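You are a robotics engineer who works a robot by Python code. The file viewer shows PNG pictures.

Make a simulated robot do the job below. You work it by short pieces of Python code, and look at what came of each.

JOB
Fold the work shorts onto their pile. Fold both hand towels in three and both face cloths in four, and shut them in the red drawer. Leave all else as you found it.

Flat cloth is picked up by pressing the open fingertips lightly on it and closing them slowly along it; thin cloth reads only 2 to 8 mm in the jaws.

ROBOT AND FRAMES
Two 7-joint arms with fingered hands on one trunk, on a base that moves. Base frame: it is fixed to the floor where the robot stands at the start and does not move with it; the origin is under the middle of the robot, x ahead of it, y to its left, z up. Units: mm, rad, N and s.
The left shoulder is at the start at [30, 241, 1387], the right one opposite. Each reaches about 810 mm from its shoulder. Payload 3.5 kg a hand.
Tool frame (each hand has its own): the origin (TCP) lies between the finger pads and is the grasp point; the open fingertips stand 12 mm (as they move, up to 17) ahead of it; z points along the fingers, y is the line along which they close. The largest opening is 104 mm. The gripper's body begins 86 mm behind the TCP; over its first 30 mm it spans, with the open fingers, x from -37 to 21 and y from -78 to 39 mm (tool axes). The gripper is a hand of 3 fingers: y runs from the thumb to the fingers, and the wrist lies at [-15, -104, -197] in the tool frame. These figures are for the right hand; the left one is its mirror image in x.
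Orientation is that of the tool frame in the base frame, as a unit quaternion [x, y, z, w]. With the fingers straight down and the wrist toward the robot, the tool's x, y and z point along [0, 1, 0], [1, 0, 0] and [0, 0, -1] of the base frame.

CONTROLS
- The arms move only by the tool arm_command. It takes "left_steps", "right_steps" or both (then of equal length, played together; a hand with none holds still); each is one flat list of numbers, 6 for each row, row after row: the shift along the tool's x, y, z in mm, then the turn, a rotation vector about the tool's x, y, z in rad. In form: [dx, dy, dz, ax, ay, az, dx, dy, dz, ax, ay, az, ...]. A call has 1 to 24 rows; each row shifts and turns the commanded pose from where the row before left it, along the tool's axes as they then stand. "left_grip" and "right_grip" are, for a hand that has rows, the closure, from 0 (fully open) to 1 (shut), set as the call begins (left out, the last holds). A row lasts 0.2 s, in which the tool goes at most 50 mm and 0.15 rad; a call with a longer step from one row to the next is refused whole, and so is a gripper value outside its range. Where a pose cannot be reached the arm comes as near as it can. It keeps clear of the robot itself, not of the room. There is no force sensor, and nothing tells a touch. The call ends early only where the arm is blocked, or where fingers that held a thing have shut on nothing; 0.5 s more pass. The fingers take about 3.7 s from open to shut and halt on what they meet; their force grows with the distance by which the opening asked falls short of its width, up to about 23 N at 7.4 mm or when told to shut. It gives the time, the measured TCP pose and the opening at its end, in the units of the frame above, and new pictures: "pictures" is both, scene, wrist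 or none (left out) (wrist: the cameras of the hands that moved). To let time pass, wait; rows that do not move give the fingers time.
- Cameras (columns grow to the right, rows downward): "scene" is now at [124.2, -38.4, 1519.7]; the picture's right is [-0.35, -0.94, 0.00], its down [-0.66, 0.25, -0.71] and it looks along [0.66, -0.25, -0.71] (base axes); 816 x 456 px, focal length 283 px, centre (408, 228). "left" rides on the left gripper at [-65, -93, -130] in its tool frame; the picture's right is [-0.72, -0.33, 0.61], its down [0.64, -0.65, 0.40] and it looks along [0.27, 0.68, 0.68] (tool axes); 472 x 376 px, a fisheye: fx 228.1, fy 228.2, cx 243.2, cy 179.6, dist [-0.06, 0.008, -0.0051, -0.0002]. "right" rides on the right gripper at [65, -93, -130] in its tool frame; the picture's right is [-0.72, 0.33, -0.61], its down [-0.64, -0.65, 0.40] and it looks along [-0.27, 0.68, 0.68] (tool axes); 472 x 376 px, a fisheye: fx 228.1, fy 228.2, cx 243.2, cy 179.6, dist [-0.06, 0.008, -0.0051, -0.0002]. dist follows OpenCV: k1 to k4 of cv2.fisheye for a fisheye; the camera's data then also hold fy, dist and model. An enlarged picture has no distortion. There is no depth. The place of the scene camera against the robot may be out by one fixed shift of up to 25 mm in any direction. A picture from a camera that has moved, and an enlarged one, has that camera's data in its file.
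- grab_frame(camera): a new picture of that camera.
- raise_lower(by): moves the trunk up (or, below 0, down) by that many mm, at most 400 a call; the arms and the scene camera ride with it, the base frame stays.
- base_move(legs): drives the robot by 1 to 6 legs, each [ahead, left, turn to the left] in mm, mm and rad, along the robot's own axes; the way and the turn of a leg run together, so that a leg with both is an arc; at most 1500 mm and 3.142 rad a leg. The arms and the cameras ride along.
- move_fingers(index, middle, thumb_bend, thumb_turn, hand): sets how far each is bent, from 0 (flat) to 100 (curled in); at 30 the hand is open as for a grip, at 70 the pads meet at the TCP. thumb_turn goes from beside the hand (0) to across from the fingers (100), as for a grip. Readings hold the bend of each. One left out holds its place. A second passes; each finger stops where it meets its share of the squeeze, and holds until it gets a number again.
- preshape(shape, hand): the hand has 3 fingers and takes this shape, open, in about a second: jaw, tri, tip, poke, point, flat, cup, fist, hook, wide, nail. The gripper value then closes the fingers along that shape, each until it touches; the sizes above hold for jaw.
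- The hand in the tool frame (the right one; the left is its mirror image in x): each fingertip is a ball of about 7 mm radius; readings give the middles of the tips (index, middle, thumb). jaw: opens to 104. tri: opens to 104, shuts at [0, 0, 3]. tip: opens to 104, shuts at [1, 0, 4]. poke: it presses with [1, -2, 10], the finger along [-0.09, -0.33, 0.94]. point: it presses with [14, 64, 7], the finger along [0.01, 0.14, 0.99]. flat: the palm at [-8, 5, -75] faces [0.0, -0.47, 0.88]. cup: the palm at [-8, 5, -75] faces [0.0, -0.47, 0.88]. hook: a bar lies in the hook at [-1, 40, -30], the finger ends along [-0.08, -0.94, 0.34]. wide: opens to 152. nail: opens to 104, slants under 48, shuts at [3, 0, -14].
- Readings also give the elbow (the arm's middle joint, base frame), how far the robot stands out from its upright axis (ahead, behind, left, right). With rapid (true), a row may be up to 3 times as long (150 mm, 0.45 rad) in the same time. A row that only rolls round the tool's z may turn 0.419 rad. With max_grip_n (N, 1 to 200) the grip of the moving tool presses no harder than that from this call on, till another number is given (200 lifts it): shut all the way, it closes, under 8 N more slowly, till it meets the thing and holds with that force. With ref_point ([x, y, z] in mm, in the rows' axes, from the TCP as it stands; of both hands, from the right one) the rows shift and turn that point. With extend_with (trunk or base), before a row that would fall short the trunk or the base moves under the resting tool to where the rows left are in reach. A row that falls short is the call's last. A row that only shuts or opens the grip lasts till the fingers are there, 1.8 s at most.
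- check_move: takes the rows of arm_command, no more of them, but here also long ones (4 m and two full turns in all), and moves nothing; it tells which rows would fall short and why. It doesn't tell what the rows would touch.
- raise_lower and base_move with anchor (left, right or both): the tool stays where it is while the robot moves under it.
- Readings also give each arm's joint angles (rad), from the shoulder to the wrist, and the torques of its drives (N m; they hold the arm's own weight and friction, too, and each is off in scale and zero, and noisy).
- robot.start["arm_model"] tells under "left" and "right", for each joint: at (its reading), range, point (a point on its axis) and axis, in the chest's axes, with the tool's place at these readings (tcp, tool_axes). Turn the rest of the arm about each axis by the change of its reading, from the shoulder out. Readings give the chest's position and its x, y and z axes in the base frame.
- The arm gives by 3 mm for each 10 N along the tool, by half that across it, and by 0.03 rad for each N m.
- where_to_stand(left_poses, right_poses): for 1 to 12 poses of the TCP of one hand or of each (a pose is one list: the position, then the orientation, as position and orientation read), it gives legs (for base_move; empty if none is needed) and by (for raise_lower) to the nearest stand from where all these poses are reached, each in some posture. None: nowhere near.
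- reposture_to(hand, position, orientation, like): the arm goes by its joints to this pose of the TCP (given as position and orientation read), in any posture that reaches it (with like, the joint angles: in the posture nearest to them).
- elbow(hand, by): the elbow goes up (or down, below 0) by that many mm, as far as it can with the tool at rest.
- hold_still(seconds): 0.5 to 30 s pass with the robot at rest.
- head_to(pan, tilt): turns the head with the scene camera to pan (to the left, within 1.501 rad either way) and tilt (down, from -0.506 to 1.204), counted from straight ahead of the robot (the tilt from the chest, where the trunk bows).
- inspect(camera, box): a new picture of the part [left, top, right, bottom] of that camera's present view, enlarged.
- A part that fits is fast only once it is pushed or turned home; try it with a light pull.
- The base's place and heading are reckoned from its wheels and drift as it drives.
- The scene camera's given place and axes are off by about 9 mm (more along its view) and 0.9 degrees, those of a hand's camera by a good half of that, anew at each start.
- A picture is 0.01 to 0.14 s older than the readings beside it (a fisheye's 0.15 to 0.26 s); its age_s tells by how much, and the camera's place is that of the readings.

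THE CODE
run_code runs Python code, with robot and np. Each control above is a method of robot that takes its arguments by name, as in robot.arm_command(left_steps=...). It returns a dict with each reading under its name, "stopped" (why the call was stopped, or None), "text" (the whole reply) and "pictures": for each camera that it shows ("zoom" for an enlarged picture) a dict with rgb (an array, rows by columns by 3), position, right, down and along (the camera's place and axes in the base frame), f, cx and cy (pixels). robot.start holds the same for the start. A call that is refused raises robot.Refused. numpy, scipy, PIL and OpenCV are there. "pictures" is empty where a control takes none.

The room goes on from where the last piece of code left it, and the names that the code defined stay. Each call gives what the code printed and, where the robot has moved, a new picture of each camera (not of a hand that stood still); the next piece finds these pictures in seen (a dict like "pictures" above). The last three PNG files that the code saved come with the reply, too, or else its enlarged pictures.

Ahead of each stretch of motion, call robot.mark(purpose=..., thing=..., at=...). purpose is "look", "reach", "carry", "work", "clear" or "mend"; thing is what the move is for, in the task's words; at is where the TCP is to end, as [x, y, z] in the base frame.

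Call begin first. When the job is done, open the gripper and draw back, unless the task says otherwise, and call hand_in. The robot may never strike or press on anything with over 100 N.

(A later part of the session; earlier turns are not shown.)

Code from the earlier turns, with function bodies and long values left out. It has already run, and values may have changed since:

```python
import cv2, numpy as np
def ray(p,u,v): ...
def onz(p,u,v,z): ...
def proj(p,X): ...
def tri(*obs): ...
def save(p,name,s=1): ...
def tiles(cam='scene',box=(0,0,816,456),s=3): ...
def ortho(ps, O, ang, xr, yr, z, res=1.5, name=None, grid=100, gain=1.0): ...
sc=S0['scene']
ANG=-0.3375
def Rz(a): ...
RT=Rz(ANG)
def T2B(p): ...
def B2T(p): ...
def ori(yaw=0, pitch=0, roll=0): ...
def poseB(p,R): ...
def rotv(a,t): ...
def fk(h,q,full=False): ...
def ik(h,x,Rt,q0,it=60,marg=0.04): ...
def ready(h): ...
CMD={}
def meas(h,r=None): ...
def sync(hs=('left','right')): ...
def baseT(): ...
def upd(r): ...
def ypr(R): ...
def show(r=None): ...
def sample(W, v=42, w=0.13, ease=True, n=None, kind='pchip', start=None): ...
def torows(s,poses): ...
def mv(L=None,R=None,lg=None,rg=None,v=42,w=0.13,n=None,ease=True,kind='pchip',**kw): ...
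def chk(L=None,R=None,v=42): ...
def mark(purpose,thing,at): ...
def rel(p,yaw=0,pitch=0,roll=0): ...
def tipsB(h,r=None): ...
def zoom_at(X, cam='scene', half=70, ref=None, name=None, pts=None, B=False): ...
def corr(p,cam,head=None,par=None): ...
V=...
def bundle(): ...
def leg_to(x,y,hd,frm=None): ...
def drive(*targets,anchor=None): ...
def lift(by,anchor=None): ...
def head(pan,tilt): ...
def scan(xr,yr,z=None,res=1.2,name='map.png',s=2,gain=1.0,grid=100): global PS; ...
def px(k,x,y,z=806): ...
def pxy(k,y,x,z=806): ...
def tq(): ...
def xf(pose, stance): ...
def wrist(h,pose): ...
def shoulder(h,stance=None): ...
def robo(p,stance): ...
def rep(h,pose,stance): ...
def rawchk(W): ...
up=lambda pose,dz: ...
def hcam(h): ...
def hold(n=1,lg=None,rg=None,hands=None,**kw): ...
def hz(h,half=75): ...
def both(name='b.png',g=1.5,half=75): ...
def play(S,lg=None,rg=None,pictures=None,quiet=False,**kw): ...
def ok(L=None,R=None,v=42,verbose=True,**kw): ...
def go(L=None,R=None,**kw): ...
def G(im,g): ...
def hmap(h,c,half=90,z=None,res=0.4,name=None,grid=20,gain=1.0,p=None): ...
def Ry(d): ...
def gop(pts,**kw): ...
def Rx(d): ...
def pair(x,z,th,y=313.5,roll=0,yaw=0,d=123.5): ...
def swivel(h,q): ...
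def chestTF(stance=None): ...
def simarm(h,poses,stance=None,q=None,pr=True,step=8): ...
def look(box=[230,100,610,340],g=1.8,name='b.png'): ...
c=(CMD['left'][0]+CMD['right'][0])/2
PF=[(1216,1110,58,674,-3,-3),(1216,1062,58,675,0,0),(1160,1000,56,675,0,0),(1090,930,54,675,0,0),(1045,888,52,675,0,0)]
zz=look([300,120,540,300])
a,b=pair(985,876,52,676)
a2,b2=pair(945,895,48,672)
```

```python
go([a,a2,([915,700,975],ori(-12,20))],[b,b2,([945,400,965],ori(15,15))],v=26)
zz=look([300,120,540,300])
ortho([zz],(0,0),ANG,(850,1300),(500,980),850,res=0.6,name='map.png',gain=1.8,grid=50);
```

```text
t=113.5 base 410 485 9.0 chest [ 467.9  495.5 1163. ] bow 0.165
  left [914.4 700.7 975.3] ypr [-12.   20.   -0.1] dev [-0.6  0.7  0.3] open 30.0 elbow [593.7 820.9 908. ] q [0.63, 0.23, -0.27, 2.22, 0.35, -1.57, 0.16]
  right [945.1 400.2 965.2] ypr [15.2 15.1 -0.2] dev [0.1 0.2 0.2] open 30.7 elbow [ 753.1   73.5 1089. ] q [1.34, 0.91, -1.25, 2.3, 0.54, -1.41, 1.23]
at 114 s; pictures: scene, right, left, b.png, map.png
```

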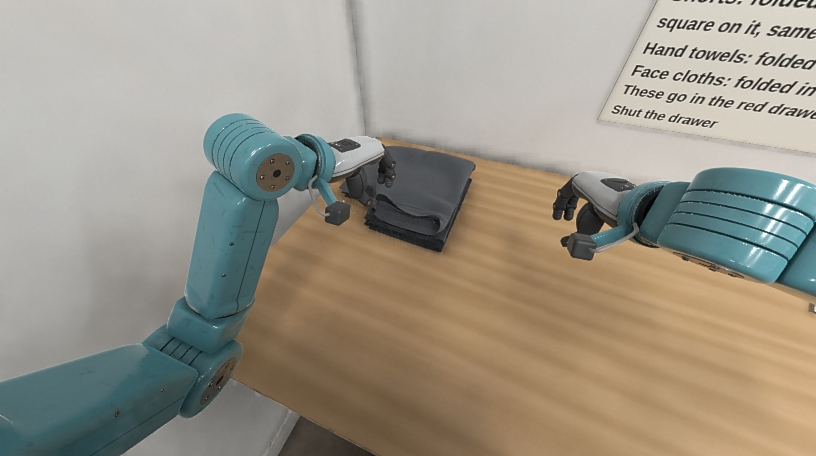

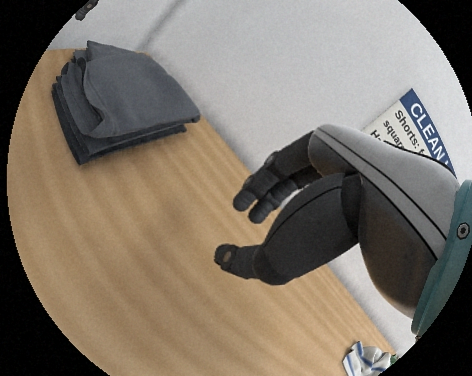

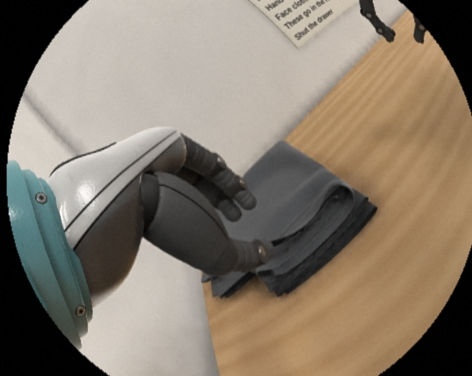

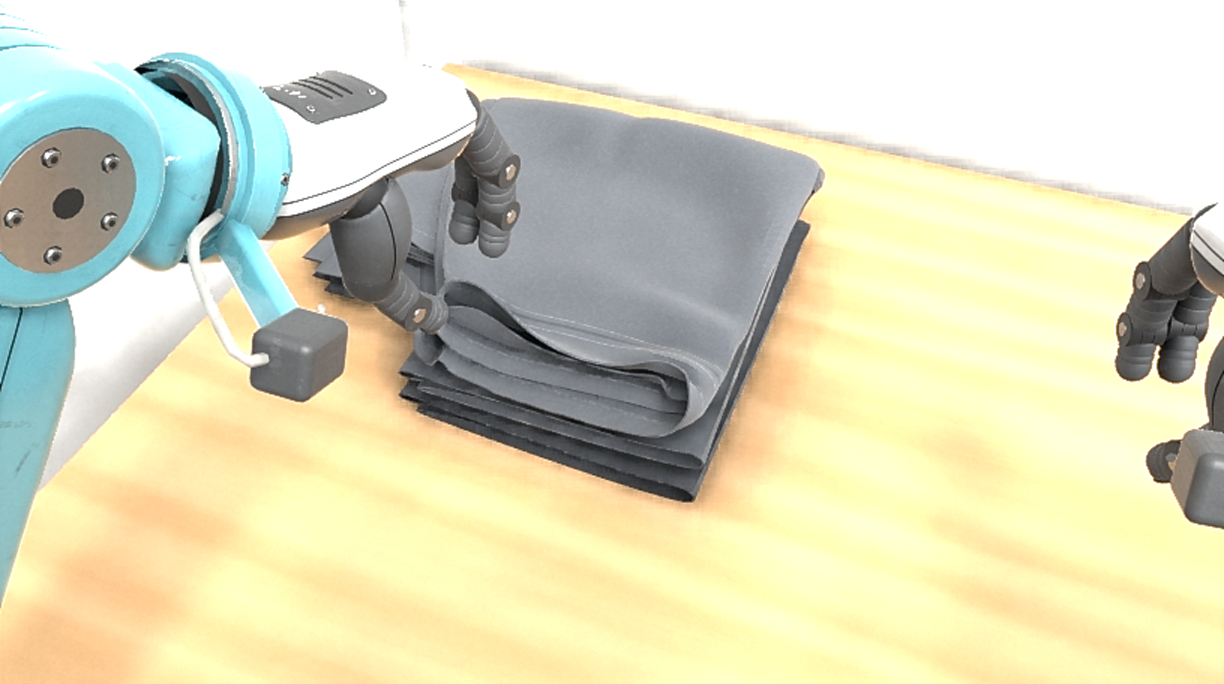

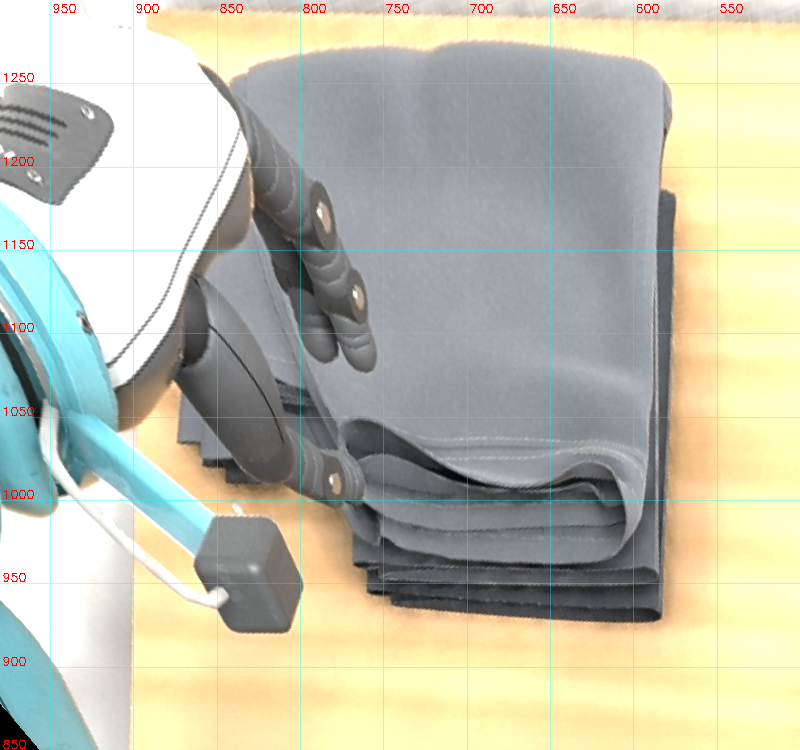

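```python
zR=zoom_at([1050,700,850],cam='right',half=70);zL=zoom_at([1020,690,850],cam='left',half=65)
save(np.hstack([G(zL['rgb'],1.8),G(zR['rgb'],1.6)]),'a.png',1.5)
zA=zoom_at([1010,690,850],half=68);save(G(zA['rgb'],1.9),'b.png',1.5)
```

```text
at 114 s; pictures: a.png, b.png
```

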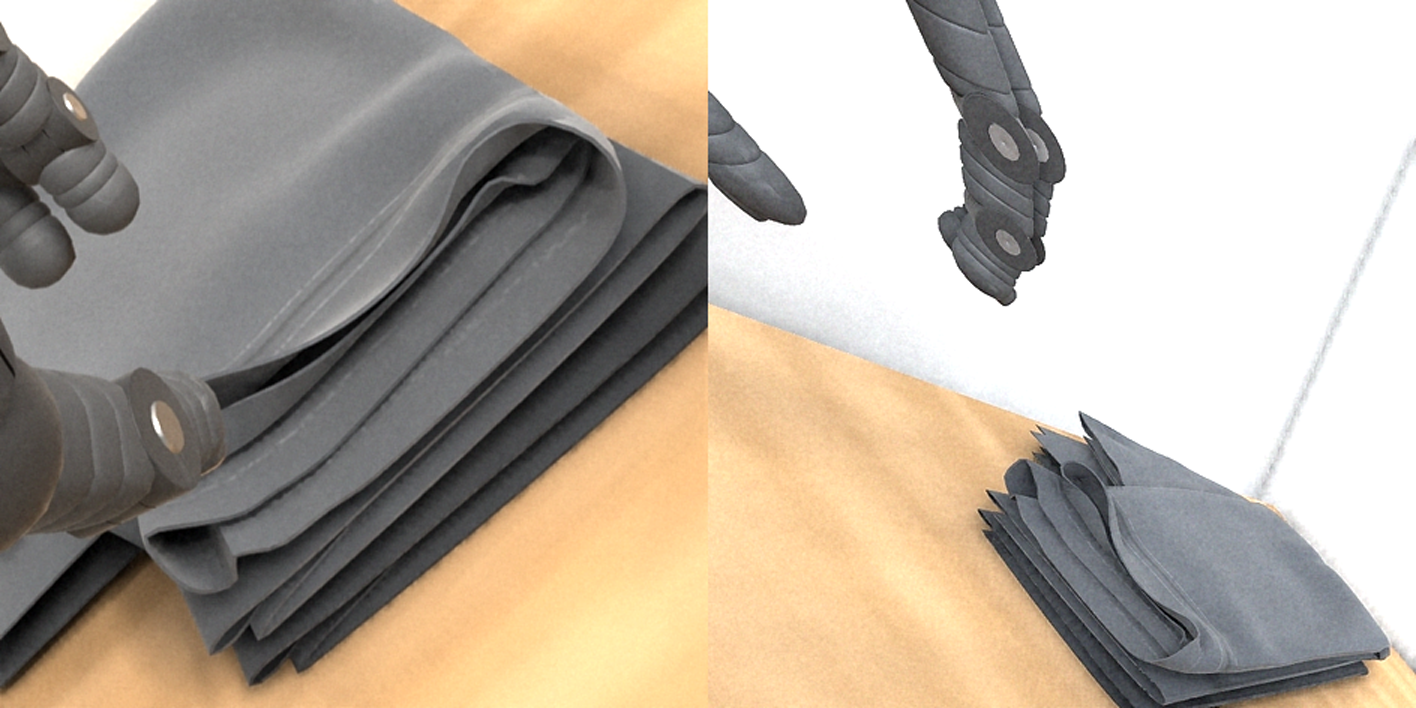

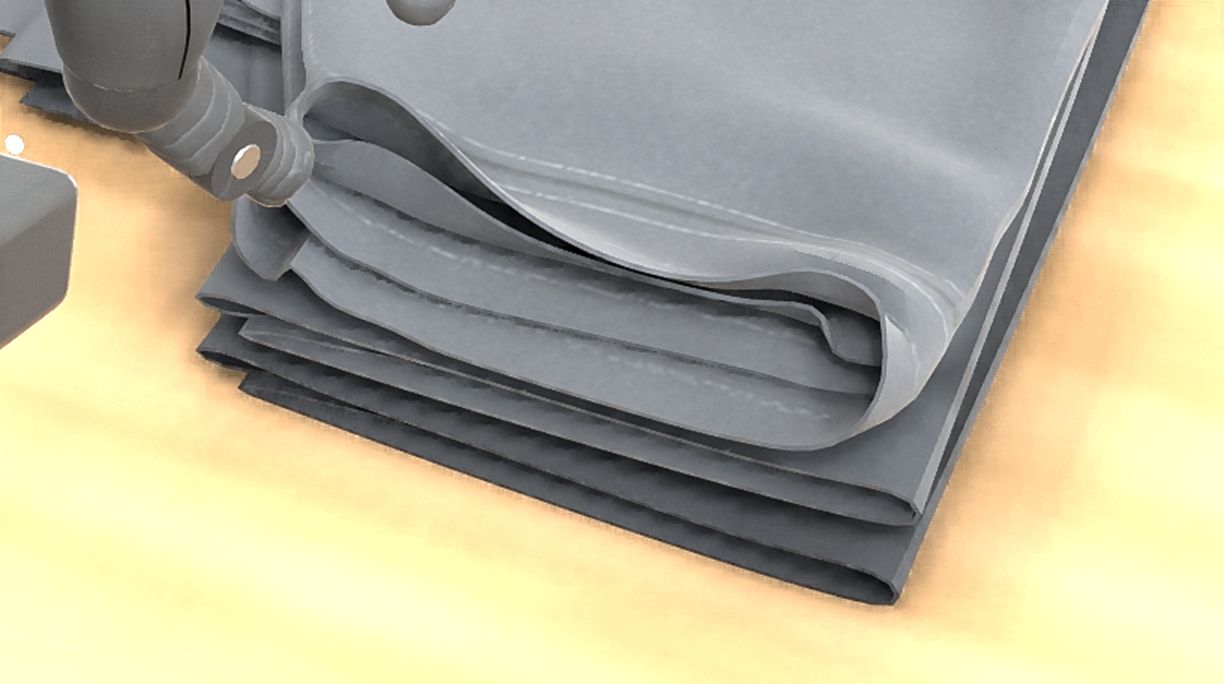

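```python
a_,l_,r_=corr(zA,'scene'),corr(zL,'left'),corr(zR,'right')
def triT(*obs):
    X,e=tri(*obs);return B2T(X),e
print('left curl',triT((a_,345/1.5,78/1.5),(r_,(1072-708)/1.5,462/1.5)))
print('right loop',triT((a_,872/1.5,292/1.5),(l_,545/1.5,122/1.5),(r_,(1196-708)/1.5,640/1.5)))
print('low corner',triT((a_,278/1.5,277/1.5),(l_,225/1.5,592/1.5)))
print('pile corner',triT((a_,197/1.5,297/1.5),(l_,218/1.5,655/1.5),(r_,(988-708)/1.5,490/1.5)))
print('fold right',triT((zz,822/1.5,180/1.5),(r_,(1388-708)/1.5,652/1.5)))
```

```text
left curl (array([1012.9,  750.5,  878. ]), [4.2, 4.2])
right loop (array([1001.7,  605.3,  859.9]), [8.7, 6.9, 2.9])
low corner (array([1013.4,  777.1,  801.1]), [3.8, 3.8])
pile corner (array([986.9, 784.3, 815.5]), [3.5, 5.0, 1.6])
fold right (array([1257.4,  577.9,  839.5]), [2.8, 2.8])
at 114 s; pictures: none, as the robot has not moved
```

```python
C=lambda k:corr(*V[k])
print('root L',triT((C('zs'),586,344),(C('zl'),236,275),(C('c1'),425,268),(C('zl1'),722/2,523/2)))
print('root R',triT((C('zs'),738,340),(C('zl'),430,150),(C('c1'),707,262)))
print('bend L',triT((C('zl'),252,283),(C('c1'),445,328),(C('zl1'),765/2,528/2)))
print('bend R',triT((C('zl'),466,152),(C('c1'),725,322),(C('zs'),745,373)))
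s0=corr(sc,'scene',0)
for n,uv in dict(bl=(425.5,300.5),br=(587,297)).items():
    o,d=ray(s0,*uv);o=B2T(o);d=RT.T@d;print(n,o+d*(611-o[0])/d[0])
o,d=ray(C('zl'),81,331);o=B2T(o);d=RT.T@d;print('top-left seen',o+d*(611-o[0])/d[0])
```

```text
root L (array([ 611.8, -280. ,  692.2]), [1.2, 2.0, 2.8, 1.6])
root R (array([ 611.4, -441. ,  694.3]), [1.0, 1.6, 1.9])
bend L (array([ 574.9, -279.7,  694.5]), [1.2, 0.7, 1.6])
bend R (array([ 570.3, -433.1,  699.6]), [0.3, 0.2, 0.2])
bl [611.  -78.3 651. ]
br [ 611.  -637.9  647.1]
top-left seen [611.  -78.3 764.5]
at 114 s; pictures: none, as the robot has not moved
```

```python
mark('reach','hand towel',[1000,-320,880])
drive((395,-190,-10))
head(0.0,0.8)
scan((700,1400),(-800,100),res=0.7);
```

```text
t=117.3 base 403 -202 -9.5 chest [ 460.8 -212.6 1163. ] bow 0.165
  left [ 949.8 -161.9  975.2] ypr [-30.7  20.1  -0.2] dev [0. 0. 0.] open 30.0 elbow [684.5  54.7 907. ] q [0.63, 0.23, -0.27, 2.22, 0.35, -1.57, 0.16]
  right [ 882.2 -456.   965.2] ypr [-3.5 15.1 -0.4] dev [0. 0. 0.] open 30.7 elbow [ 595.5 -703.5 1089. ] q [1.34, 0.91, -1.25, 2.3, 0.54, -1.41, 1.23]
at 118 s; pictures: scene, right, left, map.png
```

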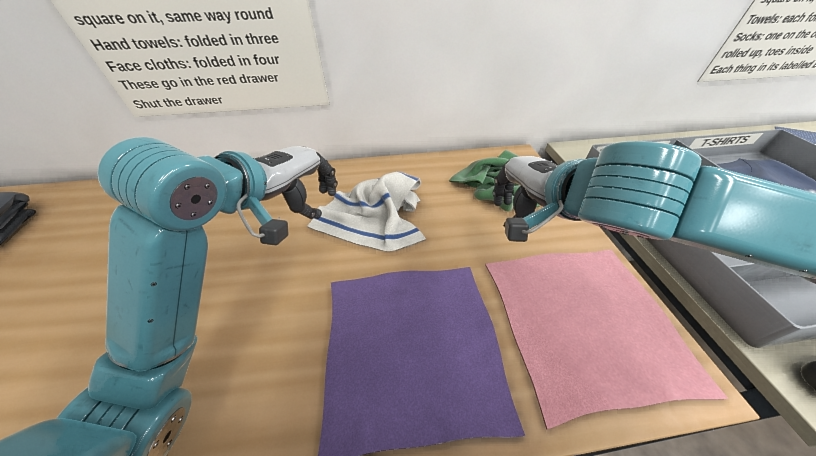

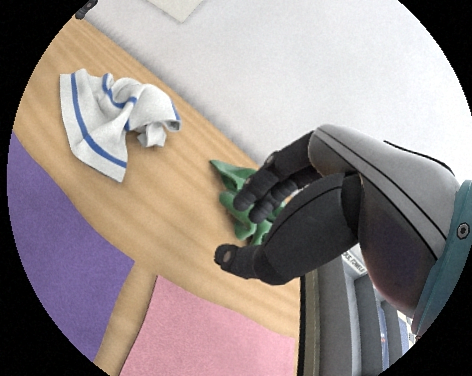

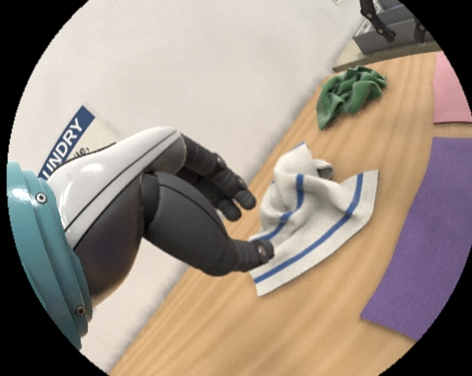

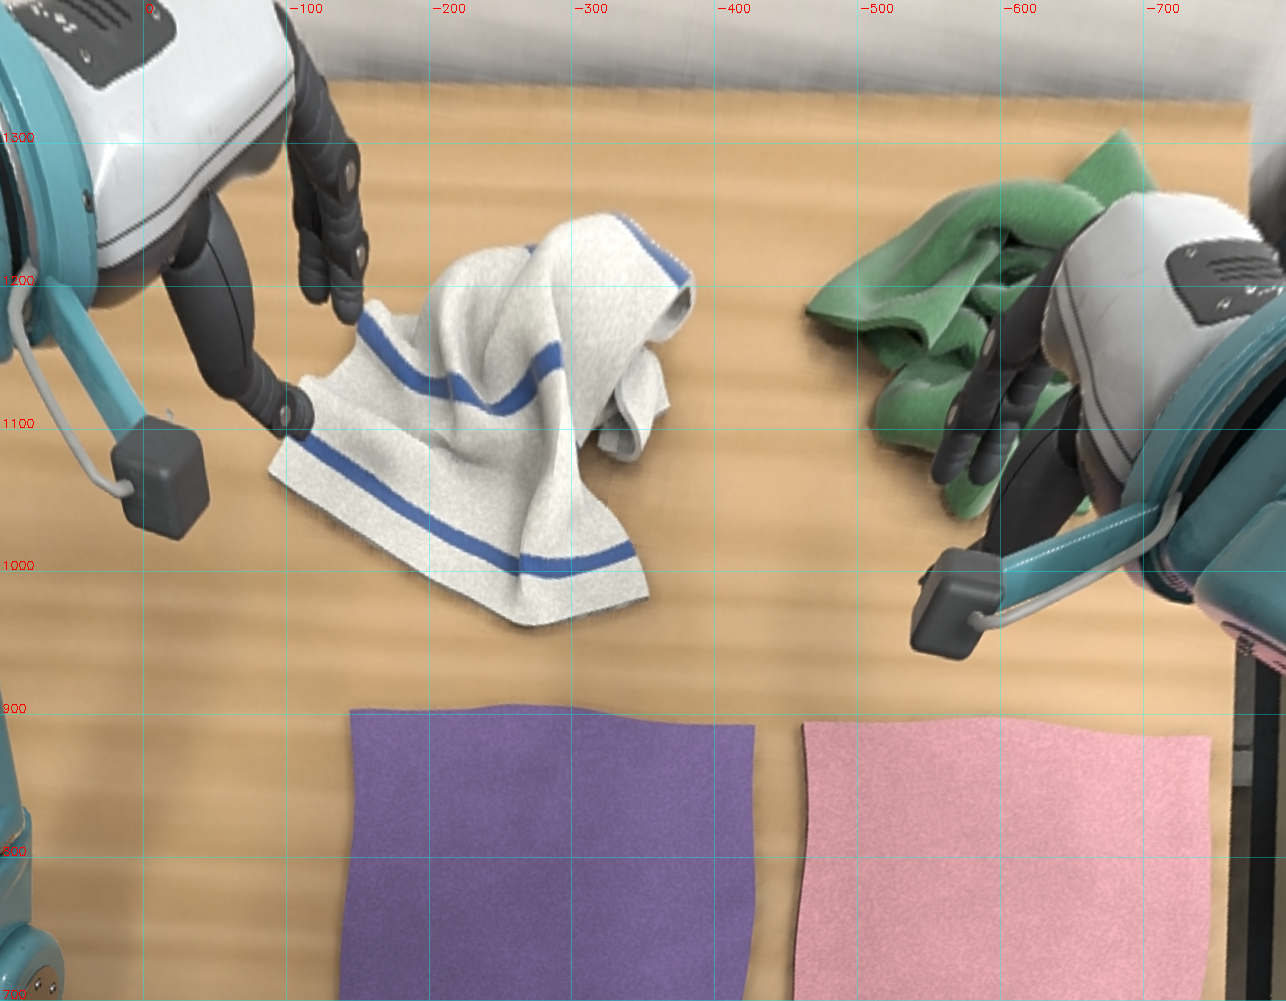

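```python
OFF=np.zeros(3)
def T2B(p): return RT@np.array(p,float)+OFF
def B2T(p): return RT.T@(np.array(p,float)-OFF)
_ortho=ortho
def ortho(ps,O,ang,*a,**k): return _ortho(ps,OFF[:2],ANG,*a,**k)
def rereg(meas_,true_):
    global ANG,RT,OFF
    Bm=np.array([T2B([*m,0])[:2] for m in meas_]);Tt=np.array(true_,float)
    bm,tt=Bm.mean(0),Tt.mean(0);H=(Tt-tt).T@(Bm-bm)
    a=np.arctan2(H[0,1]-H[1,0],H[0,0]+H[1,1])
    cm={h:(T2B(CMD[h][0]),RT@CMD[h][1]) for h in CMD}
    ANG=a;RT=Rz(a);OFF=np.r_[bm-RT[:2,:2]@tt,0]
    for h in cm:CMD[h]=(B2T(cm[h][0]),RT.T@cm[h][1])
    print('ANG',round(ANG,4),'OFF',OFF,'res',np.array([B2T([*b,0])[:2] for b in Bm])-Tt,'base',np.round(baseT()[:2]),round(np.degrees(baseT()[2]),1))
cA,cB,cK=T2B([1068,-88,0]),T2B([982,-353,0]),T2B([962,-265,0])
rereg([(903,-145),(892,-428),(884,-747),(1328,-775)],[(914,-130),(913,-412),(913,-731),(1350,-750)])
cA,cB,cK=[B2T(c)[:2] for c in(cA,cB,cK)];print(cA,cB,cK)
def unit(v): v=np.array(v,float);return v/np.linalg.norm(v)
def edge_grip(corner,toward,inward_sign,along=22,inside=20,z=809.5,pitch=2.5,flip=False):
    e=unit(np.array(toward)-corner);n=inward_sign*np.array([-e[1],e[0]])
    p=np.array(corner)+e*along+n*inside;d=-n if flip else n
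    return (np.r_[p,z],ori(np.degrees(np.arctan2(d[1],d[0])),-pitch if flip else pitch))
gL=edge_grip(cA,cK,1);gR=edge_grip(cB,cK,-1);print(gL[0],ypr(gL[1]),gR[0],ypr(gR[1]))
mark('reach','hand towel',gR[0])
go([up(gL,90),up(gL,45)],[up(gR,90),up(gR,45)],lg=0.56,rg=0.56)
save(np.hstack([hmap('left',gL[0],70),hmap('right',gR[0],70)]),'a.png',1.5)
```

```text
ANG -0.3593 OFF [-7.5  7.1  0. ] res [[ 1.5  0.8]
 [-2.3 -0.4]
 [-3.3 -0.5]
 [ 4.2  0.2]] base [ 417. -198.] -8.2
[1079.2  -68.7] [ 999.  -335.5] [ 977.1 -247.9]
[1085.7  -97.7  809.5] [-29.7   2.5   0. ] [1013.1 -309.3  809.5] [14.1  2.5  0. ]
t=120.5 base 417 -198 -8.2 chest [ 474.6 -207.5 1163. ] bow 0.164
  left [1085.9  -98.5  854.6] ypr [-30.    2.5   0.1] dev [ 0.2 -0.8  0.1] open 44.9 elbow [747.9  60.8 953. ] q [0.87, 0.24, -0.28, 1.39, 0.49, -1.32, -0.12]
  right [1012.9 -309.8  854.6] ypr [13.9  2.5  0.2] dev [-0.2 -0.5  0.1] open 45.2 elbow [ 719. -559. 1050.] q [1.33, 0.33, -1.35, 1.46, 0.71, -1.08, 0.8]
at 120 s; pictures: scene, right, left, a.png
```

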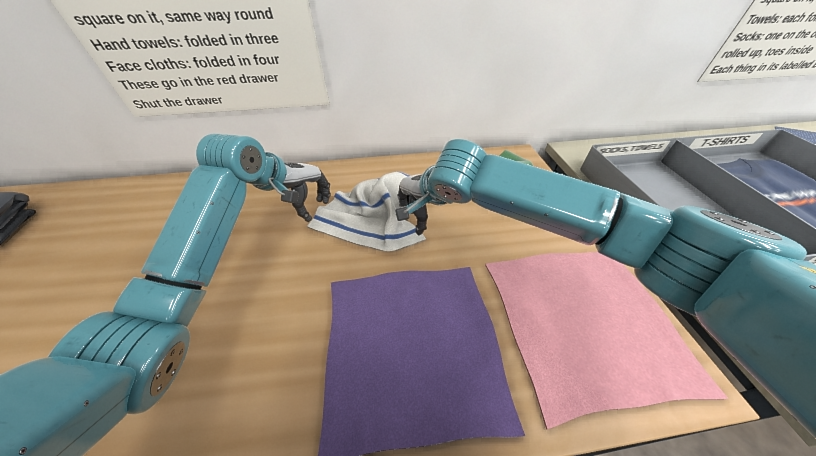

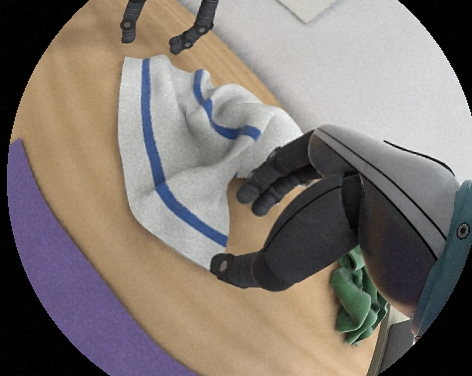

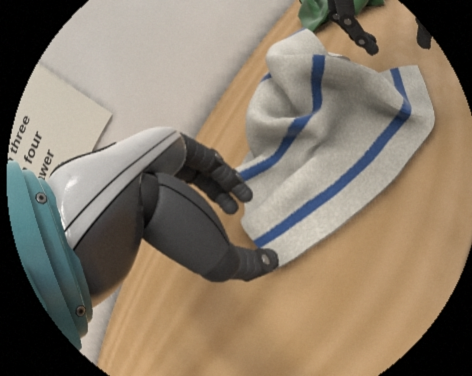

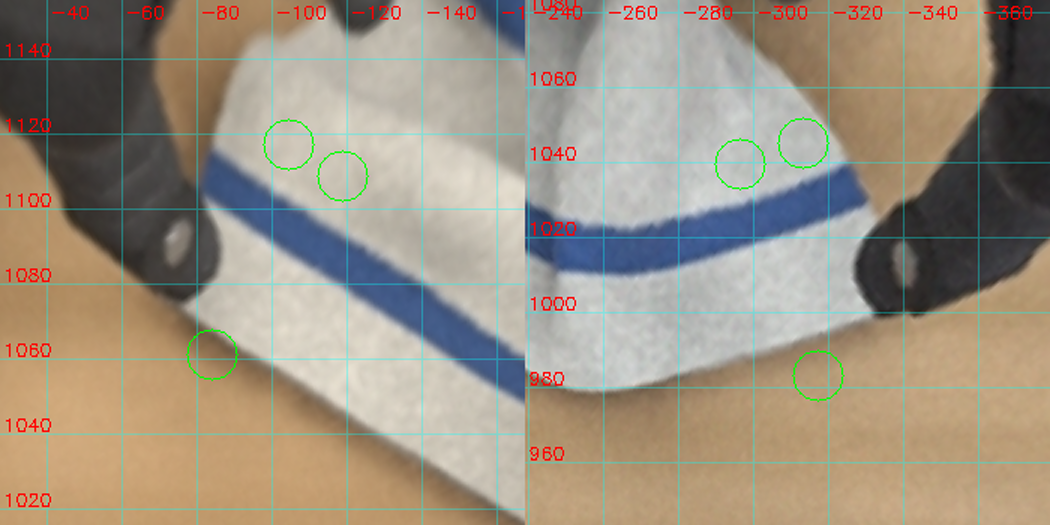

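```python
gL=(gL[0]+[-4,2,0],gL[1]);gR=(gR[0]+[0,2,0],gR[1])
mv([up(gL,10),gL],[up(gR,10),gR],v=14,quiet=True)
hold(8,lg=1,rg=1);both('b.png',1.0)
```

```text
t=126.1 base 417 -198 -8.2 chest [ 473.8 -207.6 1162.8] bow 0.164
  left [1082.5  -97.4  814.9] ypr [-29.9   3.1   0.1] dev [ 0.8 -1.8  5.4] open 0.0 elbow [734.6  62.2 939. ] q [0.8, 0.24, -0.29, 1.34, 0.48, -1.22, -0.15]
  right [1013.1 -307.6  812.9] ypr [13.9  2.8  0.2] dev [ 0.  -0.3  3.4] open 0.0 elbow [ 714.  -551.2 1032. ] q [1.28, 0.31, -1.4, 1.38, 0.65, -0.99, 0.82]
at 126 s; pictures: scene, right, left, b.png
```

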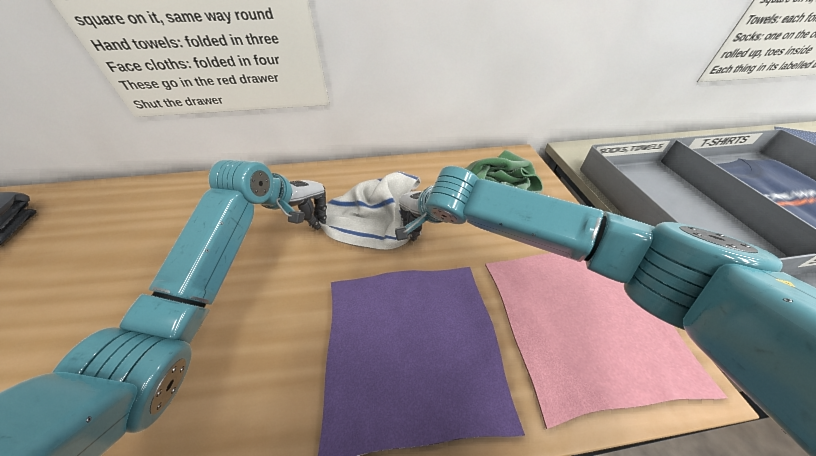

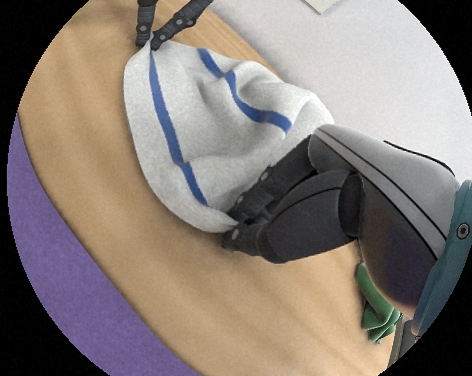

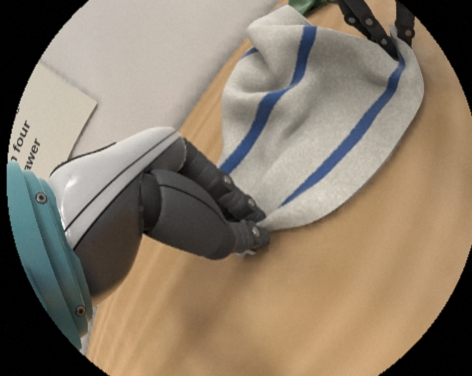

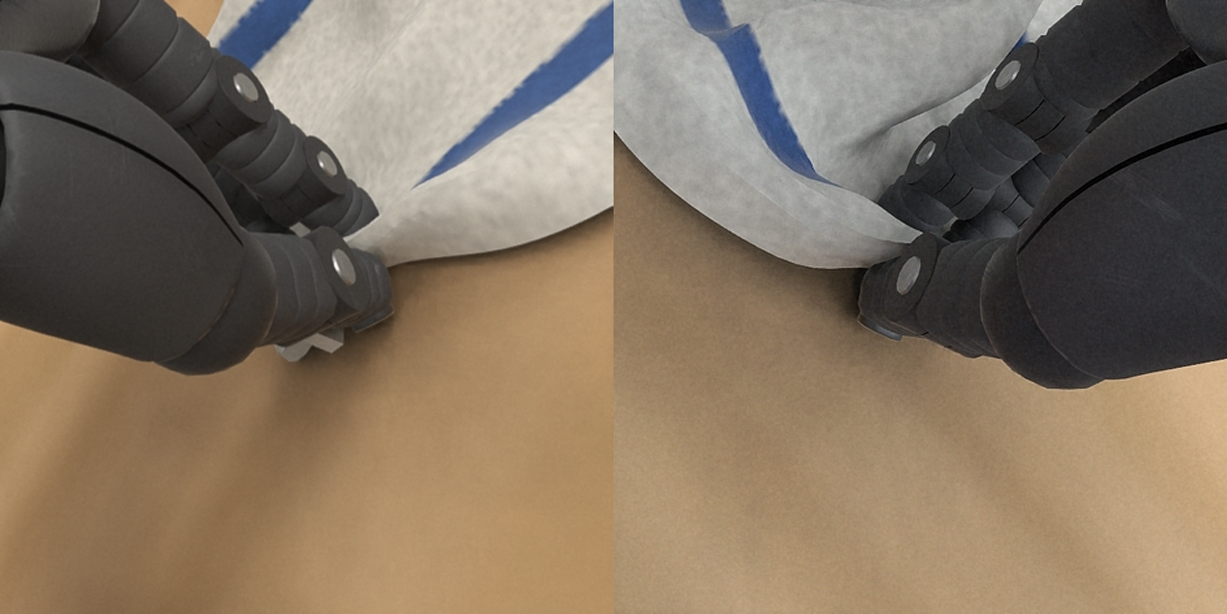

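```python
def pr(x,y,z,th=0,d=250,yaw=0,toe=10,roll=0):
    Q=Rz(np.radians(yaw))@Rx(-roll);c=np.array([x,y,z],float)
    return (c+Q@[0,d/2,0],Q@Ry(th)@ori(-toe)),(c-Q@[0,d/2,0],Q@Ry(th)@ori(toe))
def gp(P,**kw): return go([p[0] for p in P],[p[1] for p in P],**kw)
mark('carry','hand towel',[1020,-320,1340])
gp([pr(1050,-202,880,3,226,-17,19),pr(1045,-195,1100,22,240,-12,14),pr(1030,-190,1345,42,248,-8,10)],v=36)
head(0,0.55)
zz=look([250,0,570,330],1.0)
```

```text
t=129.9 base 417 -198 -8.2 chest [ 473.9 -207.3 1165.7] bow 0.162
  left [1046.8  -69.1 1345.3] ypr [-21.6  41.1   9.1] dev [-0.5 -1.9  0.3] open 0.0 elbow [ 829.7   56.3 1154. ] q [1.61, 0.26, -0.21, 1.76, 0.37, -1.74, 0.13]
  right [1013.4 -314.2 1345.4] ypr [ 5.  41.3 -8.7] dev [ 0.6 -1.4  0.4] open 0.0 elbow [ 728.6 -536.1 1267. ] q [2.05, 0.24, -1.06, 1.56, 0.61, -1.53, 0.87]
at 131 s; pictures: scene, right, left, b.png
```

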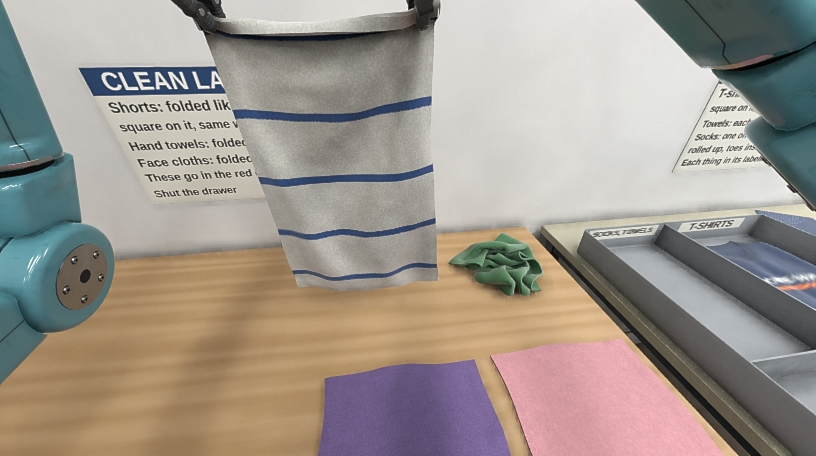

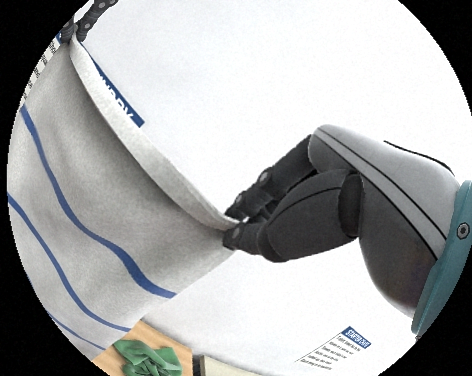

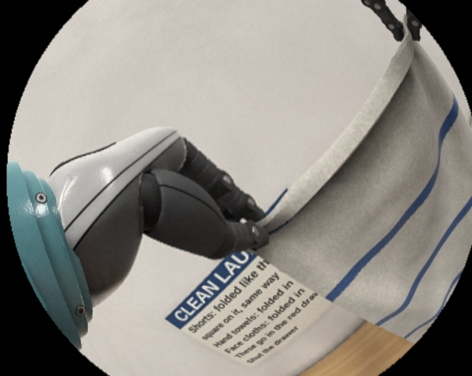

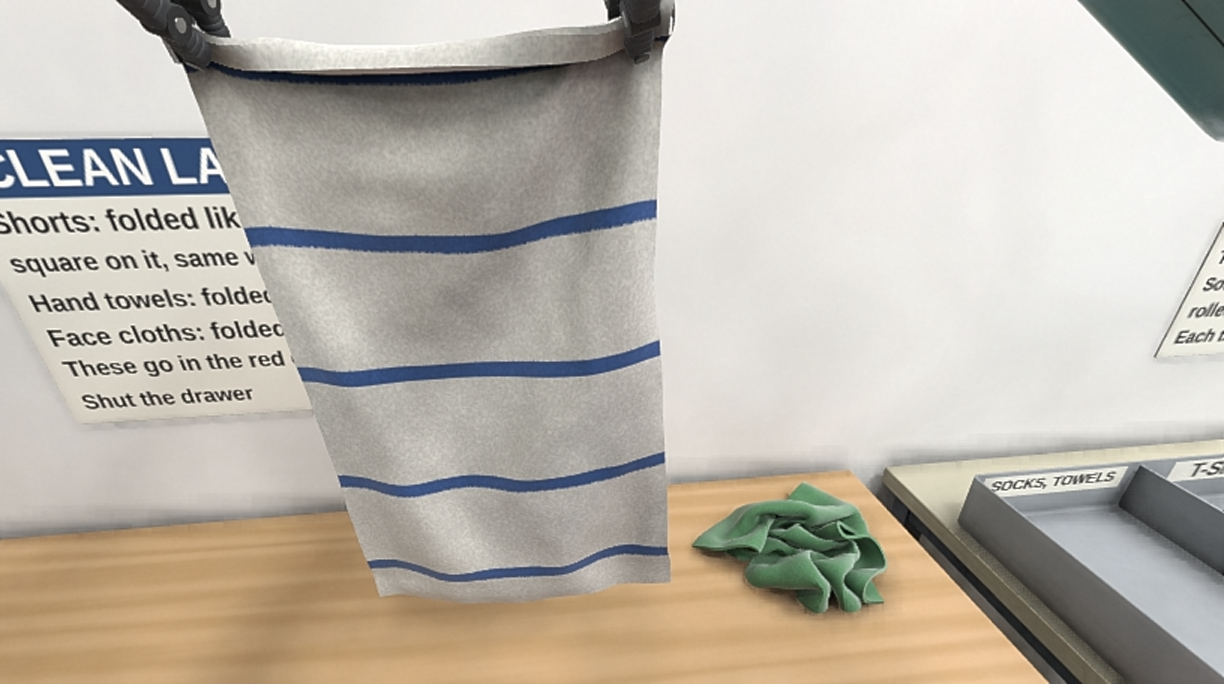

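```python
def onplane(p,u,v,P0,n):
    o,d=ray(p,u,v);o=B2T(o);d=RT.T@d;return o+d*((np.array(P0)-o)@n)/(d@n)
n_=Rz(np.radians(-8))@[1,0,0]
for uv in [(381,596),(670,581),(500,598),(370,565),(667,550),(340,481),(665,457),(302,375),(661,347),(250,236),(657,208),(420,72),(420,45)]:
    print(uv,onplane(zz,uv[0]/1.5,uv[1]/1.5,[1032,-190,0],n_))
GZ1=corr(zoom_at([1200,-590,830],half=68),'scene');save(G(GZ1['rgb'],1.5),'a.png',1.6)
```

```text
(381, 596) [1047.3  -81.5  909.1]
(670, 581) [1008.5 -357.2  925.6]
(500, 598) [1031.3 -194.7  905.3]
(370, 565) [1047.6  -79.3  948.4]
(667, 550) [1009.2 -352.4  963.8]
(340, 481) [1048.3  -74.1 1041.5]
(665, 457) [1010.1 -345.5 1063.2]
(302, 375) [1049.1  -68.6 1137.3]
(661, 347) [1011.2 -337.7 1158.3]
(250, 236) [1050.1  -61.5 1236.7]
(657, 208) [1012.2 -330.6 1253.5]
(420, 72) [1032.1 -189.1 1327.4]
(420, 45) [1031.8 -191.3 1340.3]
at 134 s; pictures: a.png
```

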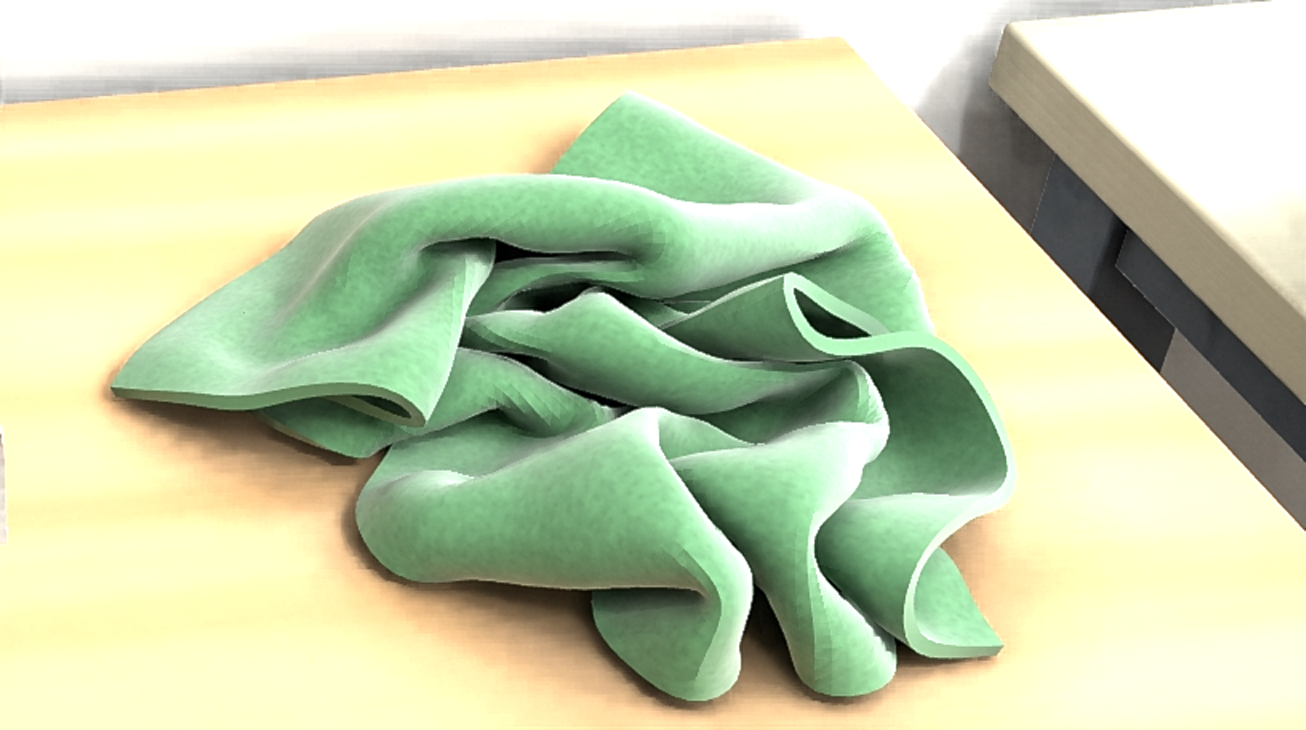

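```python
mark('carry','hand towel',[1030,260,975])
drive((335,385,0))
head(0,0.85)
YC=385
P=[pr(800,YC,1310,30,248),pr(735,YC,1265,22,248),pr(745,YC,1228,22,248),pr(860,YC,1135,32,248),pr(1020,YC,978,44,248)]
gp(P,v=30)
scan((600,1200),(150,650),res=0.6,grid=50);
```

```text
t=137.3 base 329 395 0.8 chest [ 388.1  392.1 1165.7] bow 0.162
  left [ 932.2  619.2 1344.6] ypr [-12.4  41.1   9.1] dev [0. 0. 0.] open 0.0 elbow [ 697.9  708.6 1153. ] q [1.61, 0.26, -0.21, 1.76, 0.37, -1.74, 0.13]
  right [ 937.9  371.9 1345.1] ypr [14.1 41.3 -8.7] dev [0. 0. 0.] open 0.0 elbow [ 692.1  107.1 1267. ] q [2.04, 0.24, -1.06, 1.56, 0.61, -1.53, 0.87]
t=143.9 base 329 395 0.8 chest [ 388.   392.1 1165.8] bow 0.162
  left [1019.7  509.3  977.8] ypr [-13.9  43.2   9.8] dev [-0.3  0.3 -0.2] open 0.0 elbow [ 663.1  775.6 1094. ] q [1.48, 0.57, -1.59, 1.68, -0.13, -0.99, 1.5]
  right [1019.9  261.6  977.7] ypr [13.7 43.  -9.2] dev [-0.1  0.6 -0.3] open 0.0 elbow [ 663.3   -4.1 1102. ] q [1.5, 0.65, -1.62, 1.72, -0.12, -0.99, 1.53]
at 144 s; pictures: scene, right, left, map.png
```

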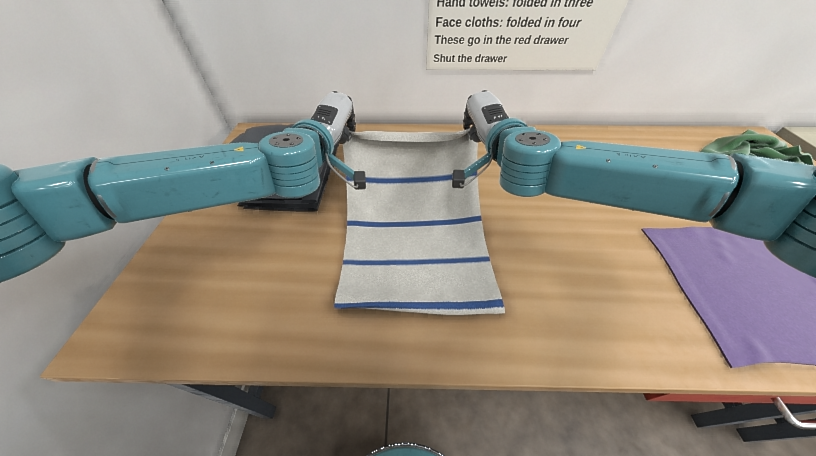

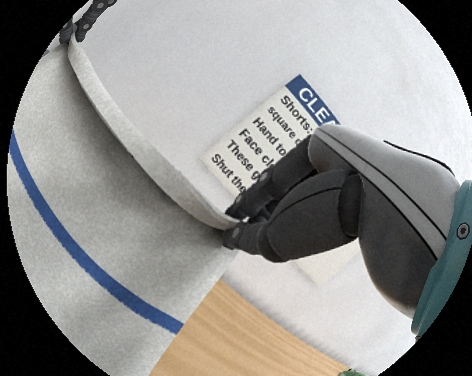

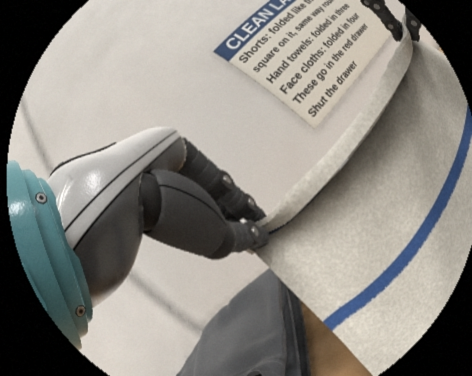

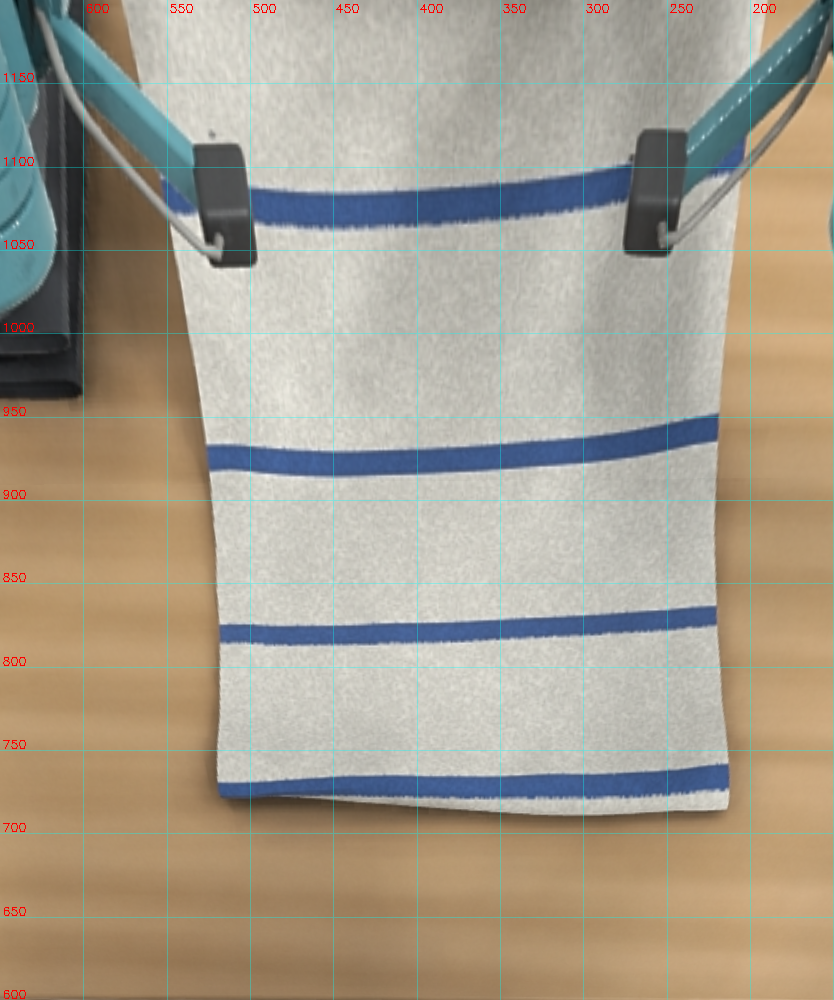

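```python
gp([pr(1095,YC-4,978,50,248)],v=16)
scan((600,1200),(150,650),res=0.6,grid=50);
```

```text
t=147.0 base 329 395 0.8 chest [ 388.4  392.  1164.9] bow 0.163
  left [1095.3  505.2  977.9] ypr [-15.5  48.9  11.9] dev [ 0.3  0.2 -0.1] open 0.0 elbow [ 681.1  727.9 1082. ] q [1.45, 0.4, -1.56, 1.26, -0.31, -0.76, 1.62]
  right [1094.9  257.3  977.5] ypr [ 15.1  48.8 -11.5] dev [-0.1  0.3 -0.5] open 0.0 elbow [ 681.5   35.8 1088. ] q [1.47, 0.5, -1.59, 1.33, -0.31, -0.76, 1.66]
at 147 s; pictures: scene, right, left, map.png
```

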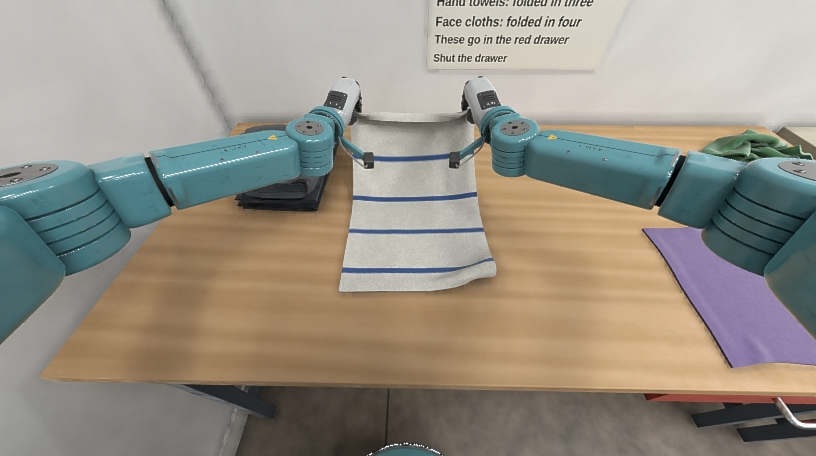

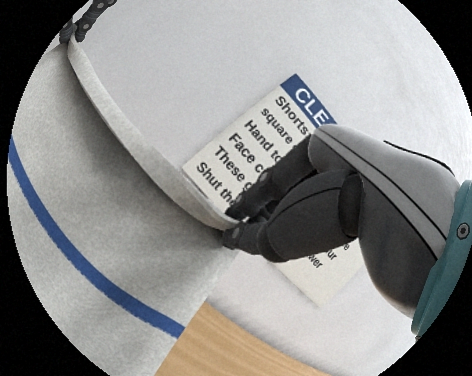

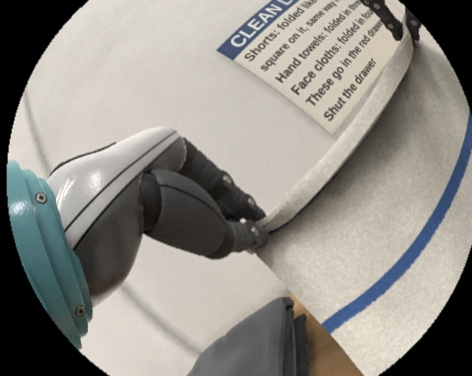

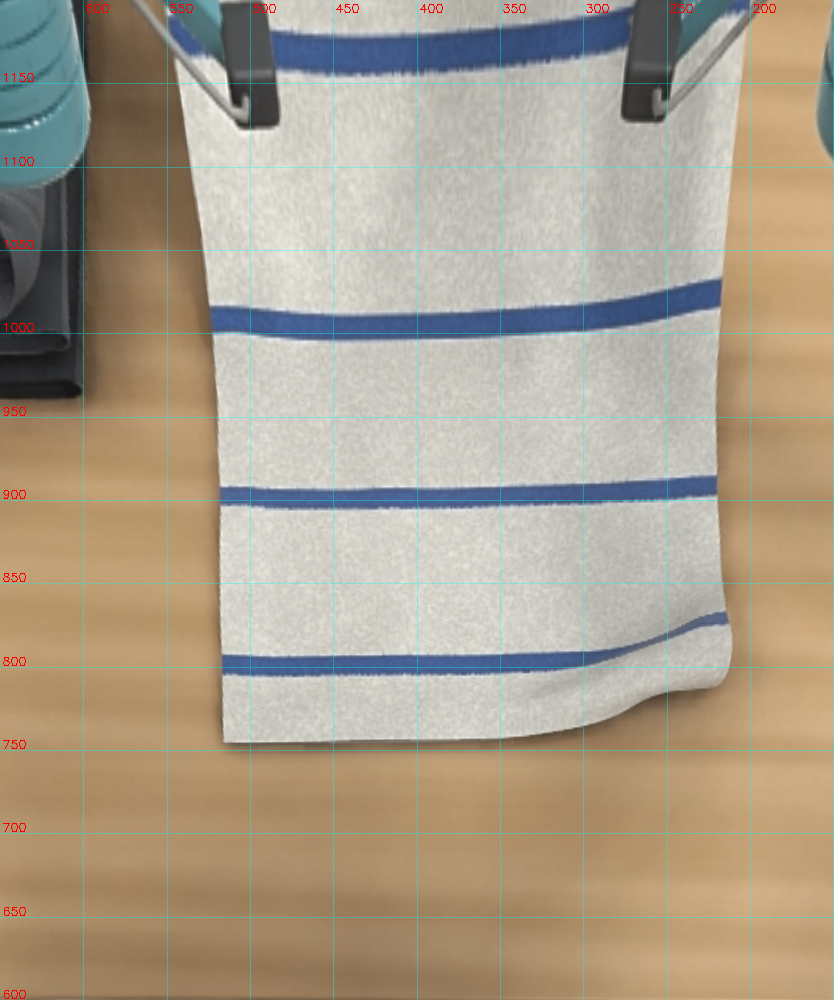

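```python
mark('work','hand towel',[995,245,838])
gp([pr(1124,YC-8,978,55,248)],v=14,quiet=True)
scan((650,1200),(150,650),res=0.6,grid=50);
```

```text
at 148 s; pictures: scene, right, left, map.png
```

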